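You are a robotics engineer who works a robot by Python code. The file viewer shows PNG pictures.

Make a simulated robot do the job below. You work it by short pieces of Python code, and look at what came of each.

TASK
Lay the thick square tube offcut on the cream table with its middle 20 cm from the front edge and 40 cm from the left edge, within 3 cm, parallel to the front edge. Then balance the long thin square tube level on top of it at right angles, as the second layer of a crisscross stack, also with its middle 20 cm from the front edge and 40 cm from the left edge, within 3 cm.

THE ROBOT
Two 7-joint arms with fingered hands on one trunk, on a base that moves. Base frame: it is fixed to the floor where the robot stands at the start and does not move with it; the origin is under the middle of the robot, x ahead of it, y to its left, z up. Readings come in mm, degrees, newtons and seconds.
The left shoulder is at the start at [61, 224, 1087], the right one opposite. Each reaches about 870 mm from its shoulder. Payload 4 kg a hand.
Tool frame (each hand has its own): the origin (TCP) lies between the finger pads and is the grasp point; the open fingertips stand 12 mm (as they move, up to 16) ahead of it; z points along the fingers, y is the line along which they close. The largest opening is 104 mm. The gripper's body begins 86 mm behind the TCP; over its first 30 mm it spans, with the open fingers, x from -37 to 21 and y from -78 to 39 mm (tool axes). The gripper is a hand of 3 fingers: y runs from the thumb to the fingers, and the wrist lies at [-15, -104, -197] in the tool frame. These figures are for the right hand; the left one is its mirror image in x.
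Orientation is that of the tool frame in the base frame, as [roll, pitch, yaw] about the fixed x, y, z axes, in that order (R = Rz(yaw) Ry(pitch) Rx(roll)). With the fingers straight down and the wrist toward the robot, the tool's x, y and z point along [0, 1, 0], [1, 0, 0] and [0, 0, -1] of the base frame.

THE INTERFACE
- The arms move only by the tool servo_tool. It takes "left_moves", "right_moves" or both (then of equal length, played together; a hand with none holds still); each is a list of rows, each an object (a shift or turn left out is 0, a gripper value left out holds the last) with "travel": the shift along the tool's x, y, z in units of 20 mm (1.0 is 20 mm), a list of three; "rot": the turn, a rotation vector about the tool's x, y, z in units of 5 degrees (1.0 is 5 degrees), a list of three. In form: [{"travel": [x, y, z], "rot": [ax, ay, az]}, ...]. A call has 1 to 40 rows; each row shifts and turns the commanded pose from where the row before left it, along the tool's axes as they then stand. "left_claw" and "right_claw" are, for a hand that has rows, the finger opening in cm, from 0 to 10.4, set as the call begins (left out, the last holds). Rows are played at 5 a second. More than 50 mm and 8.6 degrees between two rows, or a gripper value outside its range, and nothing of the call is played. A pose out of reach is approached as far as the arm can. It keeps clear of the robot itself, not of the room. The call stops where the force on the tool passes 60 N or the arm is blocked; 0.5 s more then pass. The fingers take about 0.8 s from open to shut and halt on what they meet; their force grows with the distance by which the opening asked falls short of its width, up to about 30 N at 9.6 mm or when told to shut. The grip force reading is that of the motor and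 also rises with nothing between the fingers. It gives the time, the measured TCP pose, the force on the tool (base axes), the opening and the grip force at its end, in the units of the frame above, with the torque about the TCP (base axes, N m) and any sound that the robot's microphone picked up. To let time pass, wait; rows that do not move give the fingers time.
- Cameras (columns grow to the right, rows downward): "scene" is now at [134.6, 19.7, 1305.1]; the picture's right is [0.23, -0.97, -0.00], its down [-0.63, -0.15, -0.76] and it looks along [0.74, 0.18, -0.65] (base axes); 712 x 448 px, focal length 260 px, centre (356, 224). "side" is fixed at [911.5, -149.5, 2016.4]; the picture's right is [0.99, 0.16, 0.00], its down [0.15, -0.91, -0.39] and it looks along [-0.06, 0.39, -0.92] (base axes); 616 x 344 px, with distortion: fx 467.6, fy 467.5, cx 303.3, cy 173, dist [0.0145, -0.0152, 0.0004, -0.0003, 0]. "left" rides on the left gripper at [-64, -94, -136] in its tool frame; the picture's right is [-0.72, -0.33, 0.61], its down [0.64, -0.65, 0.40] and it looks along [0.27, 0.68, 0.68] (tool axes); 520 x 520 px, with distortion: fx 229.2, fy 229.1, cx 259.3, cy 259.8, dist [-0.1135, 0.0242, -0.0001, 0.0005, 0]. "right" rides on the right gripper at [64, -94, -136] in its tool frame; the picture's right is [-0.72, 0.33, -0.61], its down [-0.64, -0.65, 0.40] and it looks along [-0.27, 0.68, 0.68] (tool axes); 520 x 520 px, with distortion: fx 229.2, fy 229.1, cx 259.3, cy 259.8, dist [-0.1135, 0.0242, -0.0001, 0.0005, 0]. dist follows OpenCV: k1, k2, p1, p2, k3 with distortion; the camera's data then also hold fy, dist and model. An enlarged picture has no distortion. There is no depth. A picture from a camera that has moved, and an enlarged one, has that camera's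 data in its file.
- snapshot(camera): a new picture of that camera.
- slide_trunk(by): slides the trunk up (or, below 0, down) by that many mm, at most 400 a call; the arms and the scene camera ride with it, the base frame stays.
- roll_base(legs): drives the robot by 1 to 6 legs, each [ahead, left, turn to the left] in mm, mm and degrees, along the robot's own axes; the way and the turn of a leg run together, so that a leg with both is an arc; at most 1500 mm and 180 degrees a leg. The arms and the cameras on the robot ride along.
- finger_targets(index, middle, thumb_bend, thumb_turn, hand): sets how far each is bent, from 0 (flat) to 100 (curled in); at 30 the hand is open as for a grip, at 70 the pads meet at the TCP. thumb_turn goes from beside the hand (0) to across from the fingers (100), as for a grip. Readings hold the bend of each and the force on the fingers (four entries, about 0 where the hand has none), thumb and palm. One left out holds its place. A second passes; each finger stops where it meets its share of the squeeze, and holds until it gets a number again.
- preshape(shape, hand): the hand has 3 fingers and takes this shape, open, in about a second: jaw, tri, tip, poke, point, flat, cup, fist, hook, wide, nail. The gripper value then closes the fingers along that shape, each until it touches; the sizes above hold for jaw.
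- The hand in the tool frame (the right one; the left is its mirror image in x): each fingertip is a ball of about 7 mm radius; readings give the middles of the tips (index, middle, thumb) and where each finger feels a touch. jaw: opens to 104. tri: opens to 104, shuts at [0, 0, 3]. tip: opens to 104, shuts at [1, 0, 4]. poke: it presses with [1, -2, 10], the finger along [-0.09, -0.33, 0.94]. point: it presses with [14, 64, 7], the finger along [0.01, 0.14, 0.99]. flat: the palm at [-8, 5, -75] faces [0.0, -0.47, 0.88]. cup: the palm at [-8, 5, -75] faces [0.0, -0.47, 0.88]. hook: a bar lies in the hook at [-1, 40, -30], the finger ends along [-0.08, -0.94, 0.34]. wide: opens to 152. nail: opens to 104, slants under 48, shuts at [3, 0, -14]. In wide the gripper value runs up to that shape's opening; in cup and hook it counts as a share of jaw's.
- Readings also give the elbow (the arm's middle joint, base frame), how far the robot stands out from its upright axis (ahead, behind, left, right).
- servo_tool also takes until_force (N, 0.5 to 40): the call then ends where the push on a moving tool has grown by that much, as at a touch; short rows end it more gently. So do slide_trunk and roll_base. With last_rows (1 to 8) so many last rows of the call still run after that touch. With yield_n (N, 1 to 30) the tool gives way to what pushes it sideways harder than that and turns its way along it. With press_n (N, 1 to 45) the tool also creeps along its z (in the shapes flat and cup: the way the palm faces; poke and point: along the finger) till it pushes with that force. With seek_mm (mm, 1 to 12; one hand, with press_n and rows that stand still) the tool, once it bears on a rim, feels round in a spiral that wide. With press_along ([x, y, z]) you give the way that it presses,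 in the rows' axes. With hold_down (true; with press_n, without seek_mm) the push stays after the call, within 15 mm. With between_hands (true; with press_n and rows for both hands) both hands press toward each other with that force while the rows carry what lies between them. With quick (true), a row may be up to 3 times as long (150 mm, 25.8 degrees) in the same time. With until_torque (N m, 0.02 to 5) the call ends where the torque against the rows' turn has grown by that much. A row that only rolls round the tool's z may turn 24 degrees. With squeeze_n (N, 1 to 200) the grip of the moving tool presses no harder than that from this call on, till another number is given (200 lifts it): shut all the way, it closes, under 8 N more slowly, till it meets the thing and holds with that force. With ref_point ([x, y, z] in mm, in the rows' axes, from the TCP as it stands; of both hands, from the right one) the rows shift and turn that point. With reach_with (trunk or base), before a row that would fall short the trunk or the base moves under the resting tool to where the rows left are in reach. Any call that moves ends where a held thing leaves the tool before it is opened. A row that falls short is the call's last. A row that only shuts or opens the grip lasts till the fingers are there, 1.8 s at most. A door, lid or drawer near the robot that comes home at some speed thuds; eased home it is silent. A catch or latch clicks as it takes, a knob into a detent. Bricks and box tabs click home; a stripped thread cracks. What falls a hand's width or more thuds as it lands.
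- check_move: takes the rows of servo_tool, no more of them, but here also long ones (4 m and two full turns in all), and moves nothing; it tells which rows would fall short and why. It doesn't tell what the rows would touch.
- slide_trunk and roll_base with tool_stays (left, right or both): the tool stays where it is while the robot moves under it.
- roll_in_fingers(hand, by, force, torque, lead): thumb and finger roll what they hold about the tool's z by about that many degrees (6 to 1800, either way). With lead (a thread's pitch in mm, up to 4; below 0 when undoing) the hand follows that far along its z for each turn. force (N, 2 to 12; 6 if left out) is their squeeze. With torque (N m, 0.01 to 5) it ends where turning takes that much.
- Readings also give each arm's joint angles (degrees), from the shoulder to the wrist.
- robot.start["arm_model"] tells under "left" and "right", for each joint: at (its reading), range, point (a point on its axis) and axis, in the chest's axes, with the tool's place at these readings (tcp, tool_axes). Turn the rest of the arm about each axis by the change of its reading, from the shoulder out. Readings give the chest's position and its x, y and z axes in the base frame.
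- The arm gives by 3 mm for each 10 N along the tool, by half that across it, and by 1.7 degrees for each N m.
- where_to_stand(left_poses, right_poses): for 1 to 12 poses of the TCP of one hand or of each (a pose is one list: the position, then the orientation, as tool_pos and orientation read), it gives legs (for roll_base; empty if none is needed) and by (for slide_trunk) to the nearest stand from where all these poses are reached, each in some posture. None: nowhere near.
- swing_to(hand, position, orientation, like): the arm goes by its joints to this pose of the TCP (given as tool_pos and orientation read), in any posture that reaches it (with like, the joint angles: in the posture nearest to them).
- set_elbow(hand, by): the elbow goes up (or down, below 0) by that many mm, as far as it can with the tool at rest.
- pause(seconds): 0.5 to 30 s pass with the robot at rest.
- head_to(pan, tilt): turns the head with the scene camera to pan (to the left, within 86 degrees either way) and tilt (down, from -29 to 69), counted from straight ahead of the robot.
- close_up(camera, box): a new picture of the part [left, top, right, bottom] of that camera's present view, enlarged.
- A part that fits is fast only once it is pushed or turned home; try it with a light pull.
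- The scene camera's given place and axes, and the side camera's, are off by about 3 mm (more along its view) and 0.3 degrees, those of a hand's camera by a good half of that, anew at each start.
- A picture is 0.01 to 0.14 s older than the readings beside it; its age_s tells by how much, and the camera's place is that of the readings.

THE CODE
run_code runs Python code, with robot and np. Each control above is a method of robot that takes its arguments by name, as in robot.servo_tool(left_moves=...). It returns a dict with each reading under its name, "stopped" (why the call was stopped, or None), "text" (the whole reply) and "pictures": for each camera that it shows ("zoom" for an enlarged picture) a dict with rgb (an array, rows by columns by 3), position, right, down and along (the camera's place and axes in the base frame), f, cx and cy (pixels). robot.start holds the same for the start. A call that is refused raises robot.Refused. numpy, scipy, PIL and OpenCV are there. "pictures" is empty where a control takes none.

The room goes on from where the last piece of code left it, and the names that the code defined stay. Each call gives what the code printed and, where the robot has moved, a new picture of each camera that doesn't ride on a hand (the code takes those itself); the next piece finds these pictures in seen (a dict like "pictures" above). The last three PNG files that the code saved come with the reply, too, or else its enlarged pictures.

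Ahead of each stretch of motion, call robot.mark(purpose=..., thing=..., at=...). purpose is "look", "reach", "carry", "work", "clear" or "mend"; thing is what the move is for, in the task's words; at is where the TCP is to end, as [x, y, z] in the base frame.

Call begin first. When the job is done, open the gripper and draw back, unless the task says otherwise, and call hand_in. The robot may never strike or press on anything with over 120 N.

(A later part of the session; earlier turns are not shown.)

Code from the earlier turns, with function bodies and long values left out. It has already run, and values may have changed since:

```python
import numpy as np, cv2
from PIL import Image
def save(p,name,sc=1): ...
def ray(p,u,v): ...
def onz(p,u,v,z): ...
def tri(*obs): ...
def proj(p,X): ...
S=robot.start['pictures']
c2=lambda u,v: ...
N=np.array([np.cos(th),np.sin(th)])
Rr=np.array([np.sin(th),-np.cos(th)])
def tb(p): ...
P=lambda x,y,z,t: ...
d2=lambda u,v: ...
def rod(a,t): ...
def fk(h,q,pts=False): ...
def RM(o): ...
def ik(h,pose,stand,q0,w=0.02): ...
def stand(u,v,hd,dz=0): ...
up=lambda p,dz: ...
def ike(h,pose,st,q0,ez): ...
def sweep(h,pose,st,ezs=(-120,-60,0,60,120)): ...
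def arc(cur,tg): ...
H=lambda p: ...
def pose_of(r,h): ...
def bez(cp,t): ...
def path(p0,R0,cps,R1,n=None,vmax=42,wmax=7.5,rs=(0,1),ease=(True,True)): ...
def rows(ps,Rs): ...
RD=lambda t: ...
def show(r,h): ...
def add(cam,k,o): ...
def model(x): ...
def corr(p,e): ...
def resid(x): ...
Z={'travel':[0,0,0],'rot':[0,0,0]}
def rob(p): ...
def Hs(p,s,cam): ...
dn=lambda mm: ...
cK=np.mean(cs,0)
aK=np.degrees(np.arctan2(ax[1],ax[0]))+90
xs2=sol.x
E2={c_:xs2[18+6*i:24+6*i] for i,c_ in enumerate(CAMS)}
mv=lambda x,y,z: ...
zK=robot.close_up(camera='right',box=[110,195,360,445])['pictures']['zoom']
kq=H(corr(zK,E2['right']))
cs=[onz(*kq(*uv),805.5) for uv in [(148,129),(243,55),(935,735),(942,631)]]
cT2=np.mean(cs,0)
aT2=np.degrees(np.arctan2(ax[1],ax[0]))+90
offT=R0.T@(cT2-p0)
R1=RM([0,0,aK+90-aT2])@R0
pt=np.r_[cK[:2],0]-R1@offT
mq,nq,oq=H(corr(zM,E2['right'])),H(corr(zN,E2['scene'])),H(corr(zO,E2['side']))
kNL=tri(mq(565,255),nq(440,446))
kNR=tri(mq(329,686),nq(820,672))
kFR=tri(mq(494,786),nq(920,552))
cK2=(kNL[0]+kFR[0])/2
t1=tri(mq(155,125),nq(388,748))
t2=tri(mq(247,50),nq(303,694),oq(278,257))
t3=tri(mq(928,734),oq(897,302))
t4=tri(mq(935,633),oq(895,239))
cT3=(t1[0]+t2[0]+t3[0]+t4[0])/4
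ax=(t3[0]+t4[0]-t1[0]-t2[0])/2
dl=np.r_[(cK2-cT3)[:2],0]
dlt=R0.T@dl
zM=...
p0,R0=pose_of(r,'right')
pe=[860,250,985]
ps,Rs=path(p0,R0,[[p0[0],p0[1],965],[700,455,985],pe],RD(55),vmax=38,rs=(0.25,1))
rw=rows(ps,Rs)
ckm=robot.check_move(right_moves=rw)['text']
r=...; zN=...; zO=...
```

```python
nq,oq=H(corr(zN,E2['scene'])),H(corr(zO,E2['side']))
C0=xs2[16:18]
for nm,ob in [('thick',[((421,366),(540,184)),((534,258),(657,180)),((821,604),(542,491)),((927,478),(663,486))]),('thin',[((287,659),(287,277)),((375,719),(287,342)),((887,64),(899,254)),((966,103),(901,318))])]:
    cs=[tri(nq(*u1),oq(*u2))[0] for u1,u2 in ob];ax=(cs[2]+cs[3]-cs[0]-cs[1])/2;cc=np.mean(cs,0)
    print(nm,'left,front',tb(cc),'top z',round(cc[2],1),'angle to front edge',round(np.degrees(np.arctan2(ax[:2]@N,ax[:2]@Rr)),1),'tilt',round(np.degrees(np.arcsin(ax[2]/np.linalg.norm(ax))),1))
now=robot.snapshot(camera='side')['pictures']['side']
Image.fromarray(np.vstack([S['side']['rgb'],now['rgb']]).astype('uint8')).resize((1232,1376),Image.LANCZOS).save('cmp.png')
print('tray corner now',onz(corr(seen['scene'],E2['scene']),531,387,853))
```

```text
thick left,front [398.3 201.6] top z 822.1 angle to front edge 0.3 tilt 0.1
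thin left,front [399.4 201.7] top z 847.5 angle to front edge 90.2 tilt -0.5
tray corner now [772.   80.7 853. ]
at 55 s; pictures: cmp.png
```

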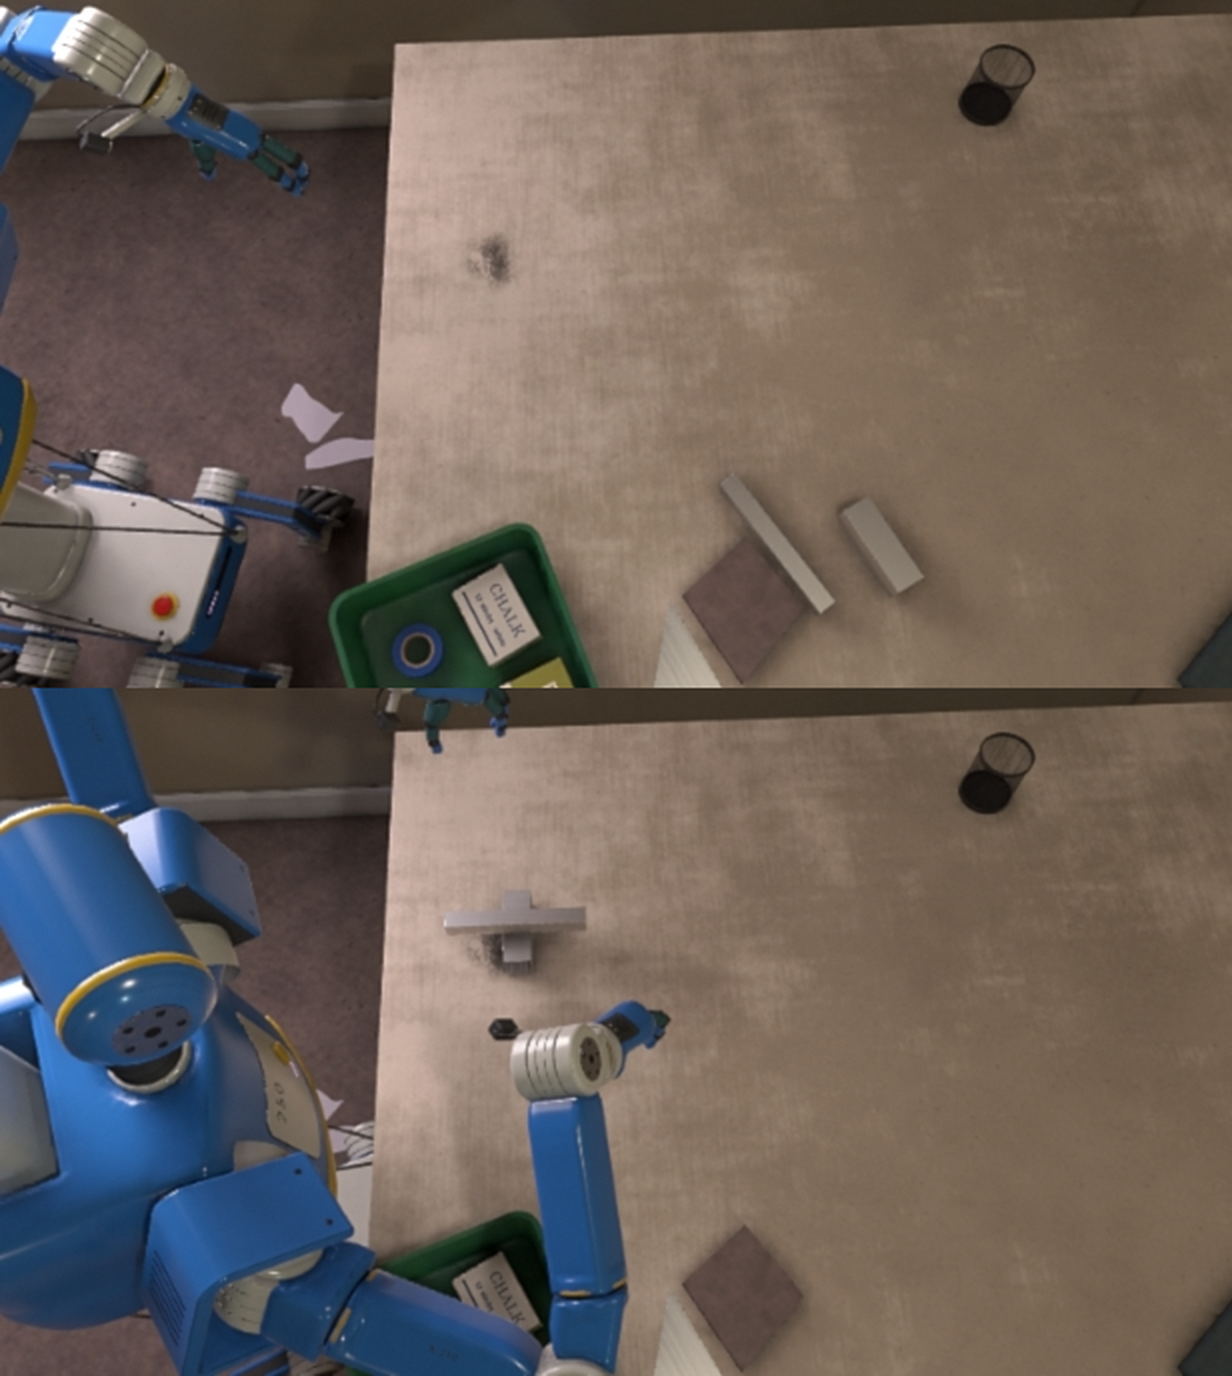

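Request:
hand_in()

```text
Handed in.
```

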